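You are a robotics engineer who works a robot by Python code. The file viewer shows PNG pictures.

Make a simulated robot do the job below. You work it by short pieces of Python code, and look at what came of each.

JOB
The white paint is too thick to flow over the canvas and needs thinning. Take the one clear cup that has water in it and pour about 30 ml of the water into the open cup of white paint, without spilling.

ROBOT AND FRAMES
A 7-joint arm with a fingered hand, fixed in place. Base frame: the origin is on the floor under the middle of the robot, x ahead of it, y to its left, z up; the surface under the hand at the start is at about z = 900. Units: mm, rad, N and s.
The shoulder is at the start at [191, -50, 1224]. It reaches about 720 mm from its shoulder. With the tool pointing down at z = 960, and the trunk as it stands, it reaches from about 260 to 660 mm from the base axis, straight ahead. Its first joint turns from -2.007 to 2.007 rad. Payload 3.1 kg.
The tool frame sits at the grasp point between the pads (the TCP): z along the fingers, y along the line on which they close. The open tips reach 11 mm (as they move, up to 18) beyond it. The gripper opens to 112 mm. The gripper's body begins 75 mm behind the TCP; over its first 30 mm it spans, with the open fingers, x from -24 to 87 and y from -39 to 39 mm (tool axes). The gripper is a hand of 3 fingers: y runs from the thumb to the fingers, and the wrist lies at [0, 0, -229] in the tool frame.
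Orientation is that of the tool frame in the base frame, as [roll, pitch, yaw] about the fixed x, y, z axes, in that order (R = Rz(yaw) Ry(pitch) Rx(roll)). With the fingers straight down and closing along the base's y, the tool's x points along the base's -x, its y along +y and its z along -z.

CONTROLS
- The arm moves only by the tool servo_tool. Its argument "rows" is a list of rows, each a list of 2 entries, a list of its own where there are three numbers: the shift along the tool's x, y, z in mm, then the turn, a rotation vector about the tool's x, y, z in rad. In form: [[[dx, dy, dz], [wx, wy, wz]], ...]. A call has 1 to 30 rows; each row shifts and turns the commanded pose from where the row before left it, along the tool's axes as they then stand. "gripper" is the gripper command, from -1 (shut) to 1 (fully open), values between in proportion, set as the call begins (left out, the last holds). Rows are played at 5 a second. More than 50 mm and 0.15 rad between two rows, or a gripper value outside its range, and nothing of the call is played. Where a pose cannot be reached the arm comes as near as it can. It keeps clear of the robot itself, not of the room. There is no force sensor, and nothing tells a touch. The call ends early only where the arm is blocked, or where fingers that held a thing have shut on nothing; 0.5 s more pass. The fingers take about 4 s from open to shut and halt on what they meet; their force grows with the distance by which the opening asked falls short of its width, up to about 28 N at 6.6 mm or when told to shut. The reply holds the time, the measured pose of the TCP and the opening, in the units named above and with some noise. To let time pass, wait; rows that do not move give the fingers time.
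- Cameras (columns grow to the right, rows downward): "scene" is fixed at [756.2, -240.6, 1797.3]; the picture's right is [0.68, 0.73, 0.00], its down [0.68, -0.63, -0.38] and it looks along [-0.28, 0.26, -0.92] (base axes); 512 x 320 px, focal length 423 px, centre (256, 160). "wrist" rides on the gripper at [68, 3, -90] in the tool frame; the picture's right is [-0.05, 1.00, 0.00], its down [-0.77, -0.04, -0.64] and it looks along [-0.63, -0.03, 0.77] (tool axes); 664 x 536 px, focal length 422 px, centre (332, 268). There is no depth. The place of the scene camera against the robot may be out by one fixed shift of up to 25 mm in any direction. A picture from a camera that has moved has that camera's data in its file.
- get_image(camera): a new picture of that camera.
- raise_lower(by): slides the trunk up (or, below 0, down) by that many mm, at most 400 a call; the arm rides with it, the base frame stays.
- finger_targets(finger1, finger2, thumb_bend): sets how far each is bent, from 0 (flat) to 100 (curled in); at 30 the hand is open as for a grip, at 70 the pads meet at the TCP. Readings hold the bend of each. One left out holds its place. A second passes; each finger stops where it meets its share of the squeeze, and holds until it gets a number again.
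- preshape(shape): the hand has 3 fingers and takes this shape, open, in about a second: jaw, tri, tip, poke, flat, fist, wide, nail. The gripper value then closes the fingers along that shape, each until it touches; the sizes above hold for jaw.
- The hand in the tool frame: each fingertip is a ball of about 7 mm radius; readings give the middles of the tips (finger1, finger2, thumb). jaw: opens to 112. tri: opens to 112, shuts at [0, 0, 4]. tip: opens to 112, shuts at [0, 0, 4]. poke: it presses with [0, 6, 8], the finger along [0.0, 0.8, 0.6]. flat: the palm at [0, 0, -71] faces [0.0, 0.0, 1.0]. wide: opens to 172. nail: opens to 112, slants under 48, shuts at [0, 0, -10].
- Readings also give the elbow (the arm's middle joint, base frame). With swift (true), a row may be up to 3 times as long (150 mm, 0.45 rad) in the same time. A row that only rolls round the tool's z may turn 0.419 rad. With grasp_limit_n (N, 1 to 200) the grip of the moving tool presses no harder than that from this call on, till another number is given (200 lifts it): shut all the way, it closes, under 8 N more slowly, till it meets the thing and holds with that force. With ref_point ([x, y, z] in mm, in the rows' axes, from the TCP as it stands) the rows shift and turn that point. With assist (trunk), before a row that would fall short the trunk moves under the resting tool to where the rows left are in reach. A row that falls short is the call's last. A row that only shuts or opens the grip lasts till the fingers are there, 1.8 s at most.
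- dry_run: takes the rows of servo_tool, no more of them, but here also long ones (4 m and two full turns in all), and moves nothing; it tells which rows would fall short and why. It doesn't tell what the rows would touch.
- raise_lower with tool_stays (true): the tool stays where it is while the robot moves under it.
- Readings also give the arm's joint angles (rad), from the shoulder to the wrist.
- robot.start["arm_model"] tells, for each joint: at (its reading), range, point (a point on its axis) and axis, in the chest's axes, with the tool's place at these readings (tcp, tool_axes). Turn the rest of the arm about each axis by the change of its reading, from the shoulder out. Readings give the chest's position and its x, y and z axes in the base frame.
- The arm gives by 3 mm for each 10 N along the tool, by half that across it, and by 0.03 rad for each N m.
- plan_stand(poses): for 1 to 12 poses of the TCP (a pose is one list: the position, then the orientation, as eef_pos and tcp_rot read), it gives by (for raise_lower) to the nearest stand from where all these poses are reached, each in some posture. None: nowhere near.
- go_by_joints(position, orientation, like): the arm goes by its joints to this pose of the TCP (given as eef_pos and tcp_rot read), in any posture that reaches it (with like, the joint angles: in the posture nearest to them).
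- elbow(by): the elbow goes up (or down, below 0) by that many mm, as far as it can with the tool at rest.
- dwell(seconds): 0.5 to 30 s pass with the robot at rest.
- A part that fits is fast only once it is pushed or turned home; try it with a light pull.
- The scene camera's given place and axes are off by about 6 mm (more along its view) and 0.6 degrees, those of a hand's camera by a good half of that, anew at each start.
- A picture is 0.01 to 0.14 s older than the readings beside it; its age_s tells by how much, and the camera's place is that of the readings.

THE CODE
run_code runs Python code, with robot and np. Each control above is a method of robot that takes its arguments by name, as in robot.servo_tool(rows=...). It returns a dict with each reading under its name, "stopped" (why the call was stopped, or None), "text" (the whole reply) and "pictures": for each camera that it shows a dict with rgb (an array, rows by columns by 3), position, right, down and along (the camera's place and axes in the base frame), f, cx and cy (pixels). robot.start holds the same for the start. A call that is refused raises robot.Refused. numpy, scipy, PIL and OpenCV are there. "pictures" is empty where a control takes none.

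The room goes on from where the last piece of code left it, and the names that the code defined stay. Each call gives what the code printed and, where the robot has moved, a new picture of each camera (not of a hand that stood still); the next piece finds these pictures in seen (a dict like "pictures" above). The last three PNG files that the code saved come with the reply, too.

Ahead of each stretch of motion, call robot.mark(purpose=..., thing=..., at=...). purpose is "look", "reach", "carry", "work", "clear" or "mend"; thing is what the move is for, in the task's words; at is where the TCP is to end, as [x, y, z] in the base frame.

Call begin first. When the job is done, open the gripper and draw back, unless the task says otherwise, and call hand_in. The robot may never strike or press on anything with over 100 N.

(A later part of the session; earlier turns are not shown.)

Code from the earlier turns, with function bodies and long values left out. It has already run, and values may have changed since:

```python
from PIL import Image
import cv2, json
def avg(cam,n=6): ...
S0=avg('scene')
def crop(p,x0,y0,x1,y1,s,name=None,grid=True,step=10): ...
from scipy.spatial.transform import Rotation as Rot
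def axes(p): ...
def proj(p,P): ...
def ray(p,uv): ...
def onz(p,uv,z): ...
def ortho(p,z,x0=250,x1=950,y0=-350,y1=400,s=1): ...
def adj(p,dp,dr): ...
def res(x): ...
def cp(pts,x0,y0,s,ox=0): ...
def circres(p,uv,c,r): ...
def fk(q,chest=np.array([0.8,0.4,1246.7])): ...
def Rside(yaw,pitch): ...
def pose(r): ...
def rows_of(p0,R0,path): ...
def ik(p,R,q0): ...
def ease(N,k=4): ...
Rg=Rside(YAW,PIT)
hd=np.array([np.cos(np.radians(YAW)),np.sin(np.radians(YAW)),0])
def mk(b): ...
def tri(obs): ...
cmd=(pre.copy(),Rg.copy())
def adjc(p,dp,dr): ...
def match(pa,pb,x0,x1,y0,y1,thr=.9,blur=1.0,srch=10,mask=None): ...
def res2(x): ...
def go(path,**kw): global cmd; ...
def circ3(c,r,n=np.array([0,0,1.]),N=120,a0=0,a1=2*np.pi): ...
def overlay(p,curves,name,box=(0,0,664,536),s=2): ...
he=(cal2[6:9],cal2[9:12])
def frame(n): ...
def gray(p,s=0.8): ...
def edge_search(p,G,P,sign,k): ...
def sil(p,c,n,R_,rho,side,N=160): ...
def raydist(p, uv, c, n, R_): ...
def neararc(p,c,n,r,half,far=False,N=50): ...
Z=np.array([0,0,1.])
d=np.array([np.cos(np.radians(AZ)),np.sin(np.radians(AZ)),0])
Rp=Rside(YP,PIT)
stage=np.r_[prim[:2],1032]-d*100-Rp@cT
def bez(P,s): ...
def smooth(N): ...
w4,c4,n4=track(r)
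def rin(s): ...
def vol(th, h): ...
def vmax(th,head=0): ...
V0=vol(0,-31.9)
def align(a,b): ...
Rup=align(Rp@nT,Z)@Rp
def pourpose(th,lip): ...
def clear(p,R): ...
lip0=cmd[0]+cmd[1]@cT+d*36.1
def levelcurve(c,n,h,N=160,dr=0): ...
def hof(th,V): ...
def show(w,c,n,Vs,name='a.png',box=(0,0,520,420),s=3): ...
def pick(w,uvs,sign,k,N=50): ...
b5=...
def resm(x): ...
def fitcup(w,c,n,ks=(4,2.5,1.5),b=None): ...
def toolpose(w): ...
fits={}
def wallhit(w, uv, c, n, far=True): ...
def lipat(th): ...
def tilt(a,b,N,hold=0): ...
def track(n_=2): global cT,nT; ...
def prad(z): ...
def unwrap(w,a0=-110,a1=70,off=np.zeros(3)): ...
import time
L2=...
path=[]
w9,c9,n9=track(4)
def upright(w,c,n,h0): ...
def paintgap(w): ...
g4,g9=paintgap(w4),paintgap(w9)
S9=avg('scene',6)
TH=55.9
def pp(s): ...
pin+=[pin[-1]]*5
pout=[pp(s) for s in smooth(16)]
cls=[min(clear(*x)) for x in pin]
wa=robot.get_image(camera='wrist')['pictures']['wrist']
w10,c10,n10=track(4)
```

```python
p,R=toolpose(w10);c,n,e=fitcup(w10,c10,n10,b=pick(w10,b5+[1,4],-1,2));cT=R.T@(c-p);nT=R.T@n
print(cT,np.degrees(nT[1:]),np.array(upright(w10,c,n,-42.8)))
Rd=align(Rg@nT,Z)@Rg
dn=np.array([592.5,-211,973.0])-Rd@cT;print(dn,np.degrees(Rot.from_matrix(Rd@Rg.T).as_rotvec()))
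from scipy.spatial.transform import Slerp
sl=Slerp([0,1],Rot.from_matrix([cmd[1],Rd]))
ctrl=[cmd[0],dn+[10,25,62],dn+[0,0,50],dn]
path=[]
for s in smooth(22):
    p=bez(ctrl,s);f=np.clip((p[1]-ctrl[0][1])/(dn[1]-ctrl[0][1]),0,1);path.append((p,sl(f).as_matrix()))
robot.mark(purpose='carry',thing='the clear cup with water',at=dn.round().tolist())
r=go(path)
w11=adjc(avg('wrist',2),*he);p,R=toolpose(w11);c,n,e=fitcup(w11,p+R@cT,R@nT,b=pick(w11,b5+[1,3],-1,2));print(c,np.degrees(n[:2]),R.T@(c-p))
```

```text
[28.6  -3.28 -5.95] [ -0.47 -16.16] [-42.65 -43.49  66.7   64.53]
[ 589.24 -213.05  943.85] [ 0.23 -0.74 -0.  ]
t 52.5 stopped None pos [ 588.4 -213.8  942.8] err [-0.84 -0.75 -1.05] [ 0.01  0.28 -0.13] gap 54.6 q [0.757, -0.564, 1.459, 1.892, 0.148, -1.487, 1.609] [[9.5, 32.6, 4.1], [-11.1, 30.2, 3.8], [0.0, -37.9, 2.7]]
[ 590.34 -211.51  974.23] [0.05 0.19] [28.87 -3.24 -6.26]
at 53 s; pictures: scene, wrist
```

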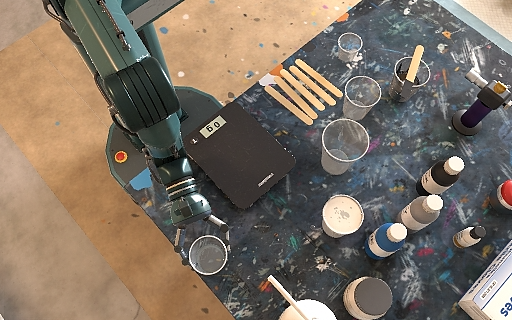

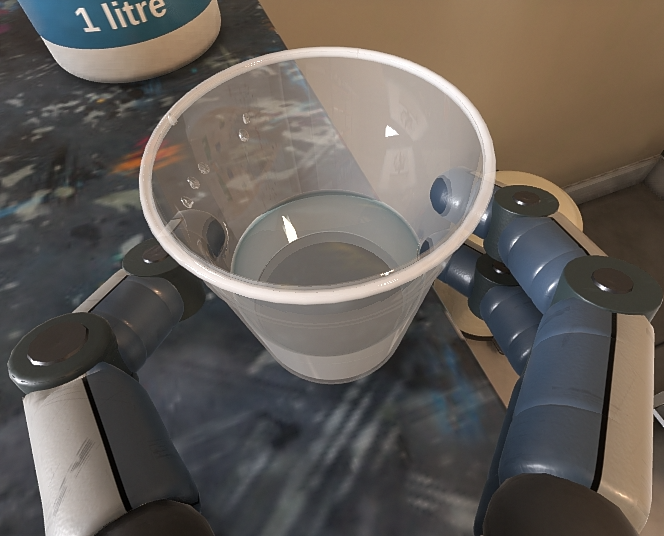

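```python
out=dn-hd*62+Z*110
robot.mark(purpose='clear',thing='the clear cup with water',at=out.round().tolist())
r=go([(dn,Rd)],gripper=1)
if r['finger_gap']<90: r=go([(dn,Rd)]*5)
assert r['finger_gap']>88
path=[(bez([dn,dn-hd*52+Z*30,out],s),Rd) for s in smooth(10)]
r=go(path)
w12=adjc(avg('wrist',3),*he);S12=avg('scene',6)
Image.fromarray(np.vstack([cv2.resize(S0['rgb'],None,fx=2.2,fy=2.2,interpolation=cv2.INTER_CUBIC),cv2.resize(S12['rgb'],None,fx=2.2,fy=2.2,interpolation=cv2.INTER_CUBIC)])).save('b.png')
c,n,e=fitcup(w12,[591,-211.5,973.6],Z,ks=(8,5,2.5,1.5));print(c,np.degrees(n[:2]),np.array(upright(w12,c,Z,-42.8)))
```

```text
t 54.5 stopped None pos [ 587.7 -213.5  941.5] err [-1.54 -0.45 -2.35] [0.05 0.33 0.09] gap 111.9 q [0.756, -0.564, 1.461, 1.892, 0.15, -1.487, 1.611] [[10.8, 63.2, 4.8], [-10.4, 61.4, 4.9], [0.0, -63.9, 4.0]]
t 57.0 stopped None pos [ 529.6 -193.5 1054.1] err [-1.38 -1.65  0.25] [ 0.    0.35 -0.01] gap 111.9 q [0.859, -0.785, 1.014, 2.473, 0.264, -1.613, 1.67] [[10.8, 63.2, 4.8], [-10.4, 61.4, 4.9], [0.0, -63.9, 4.0]]
[ 591.18 -211.19  972.72] [ 0.12 -0.07] [-43.25 -43.36  65.01  64.77]
at 57 s; pictures: scene, wrist, b.png
```

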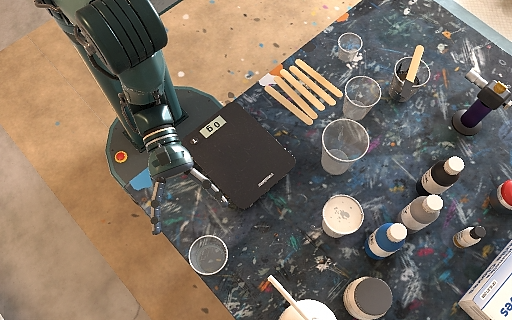

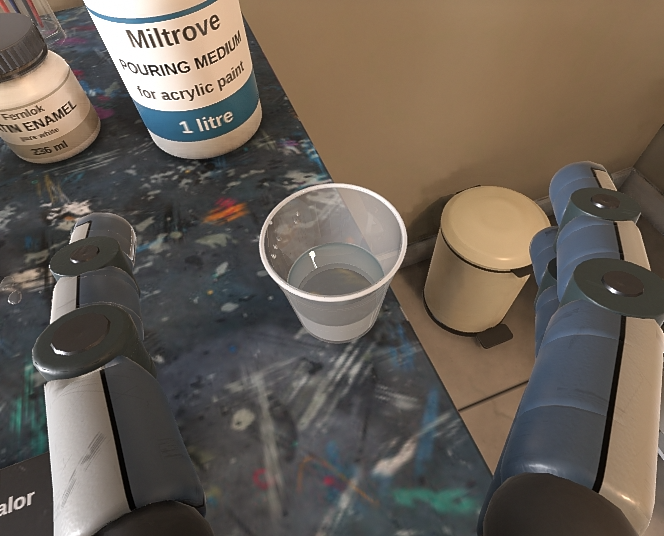

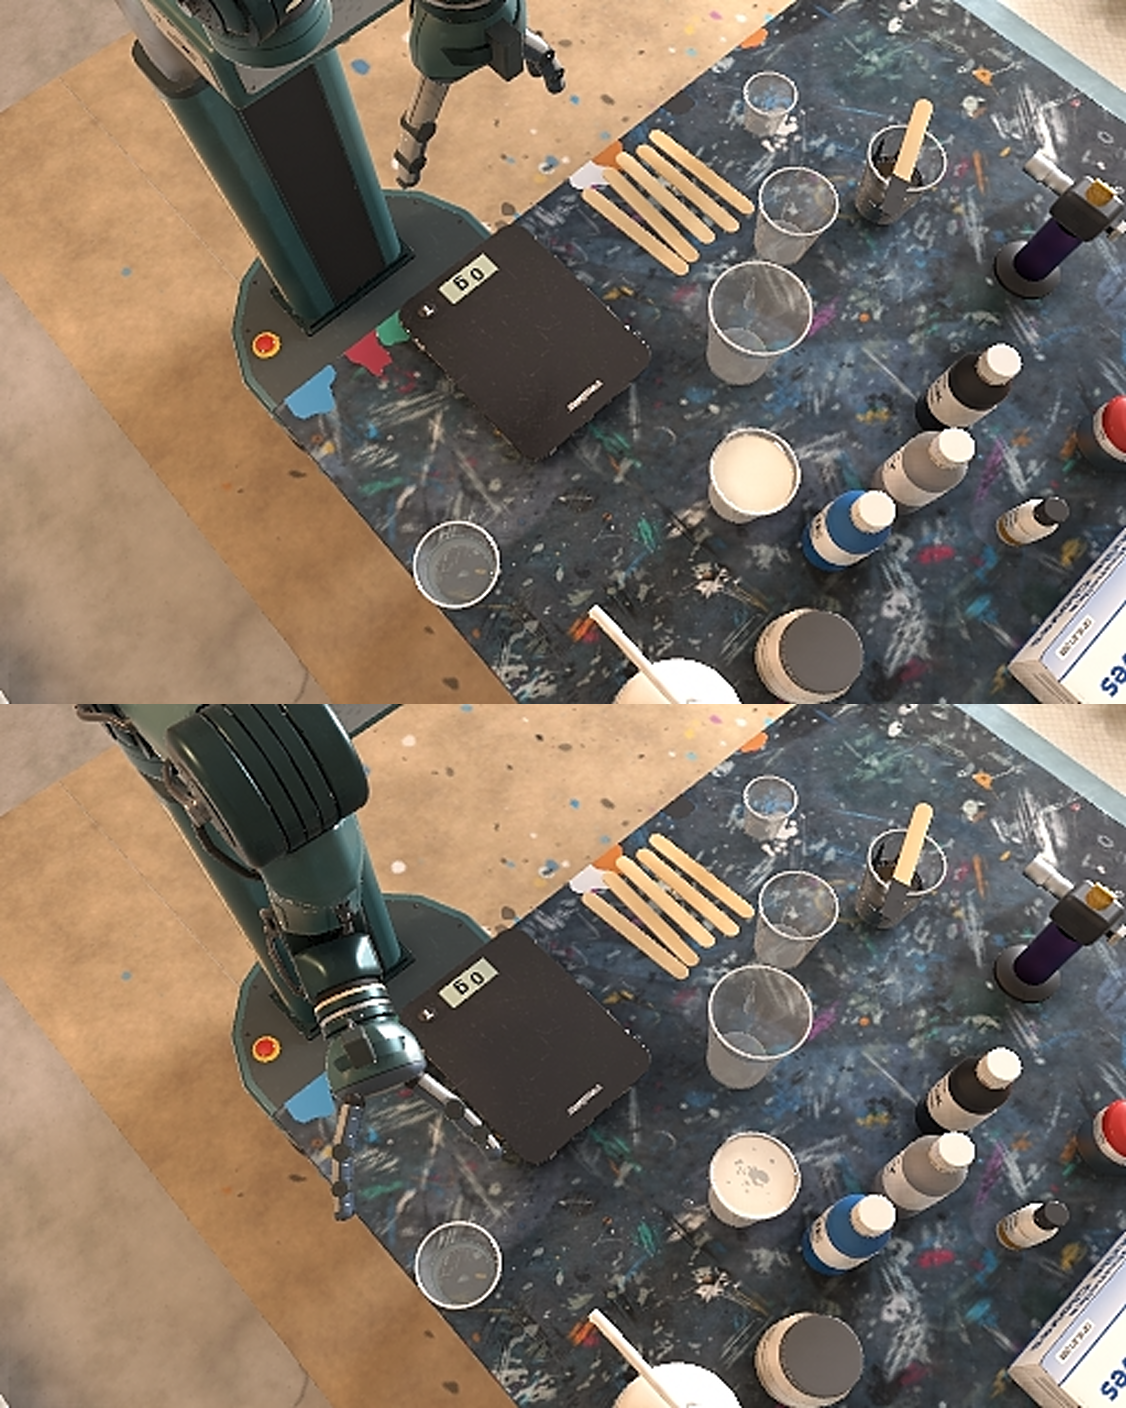

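Request:
hand_in()

```text
Handed in.
```

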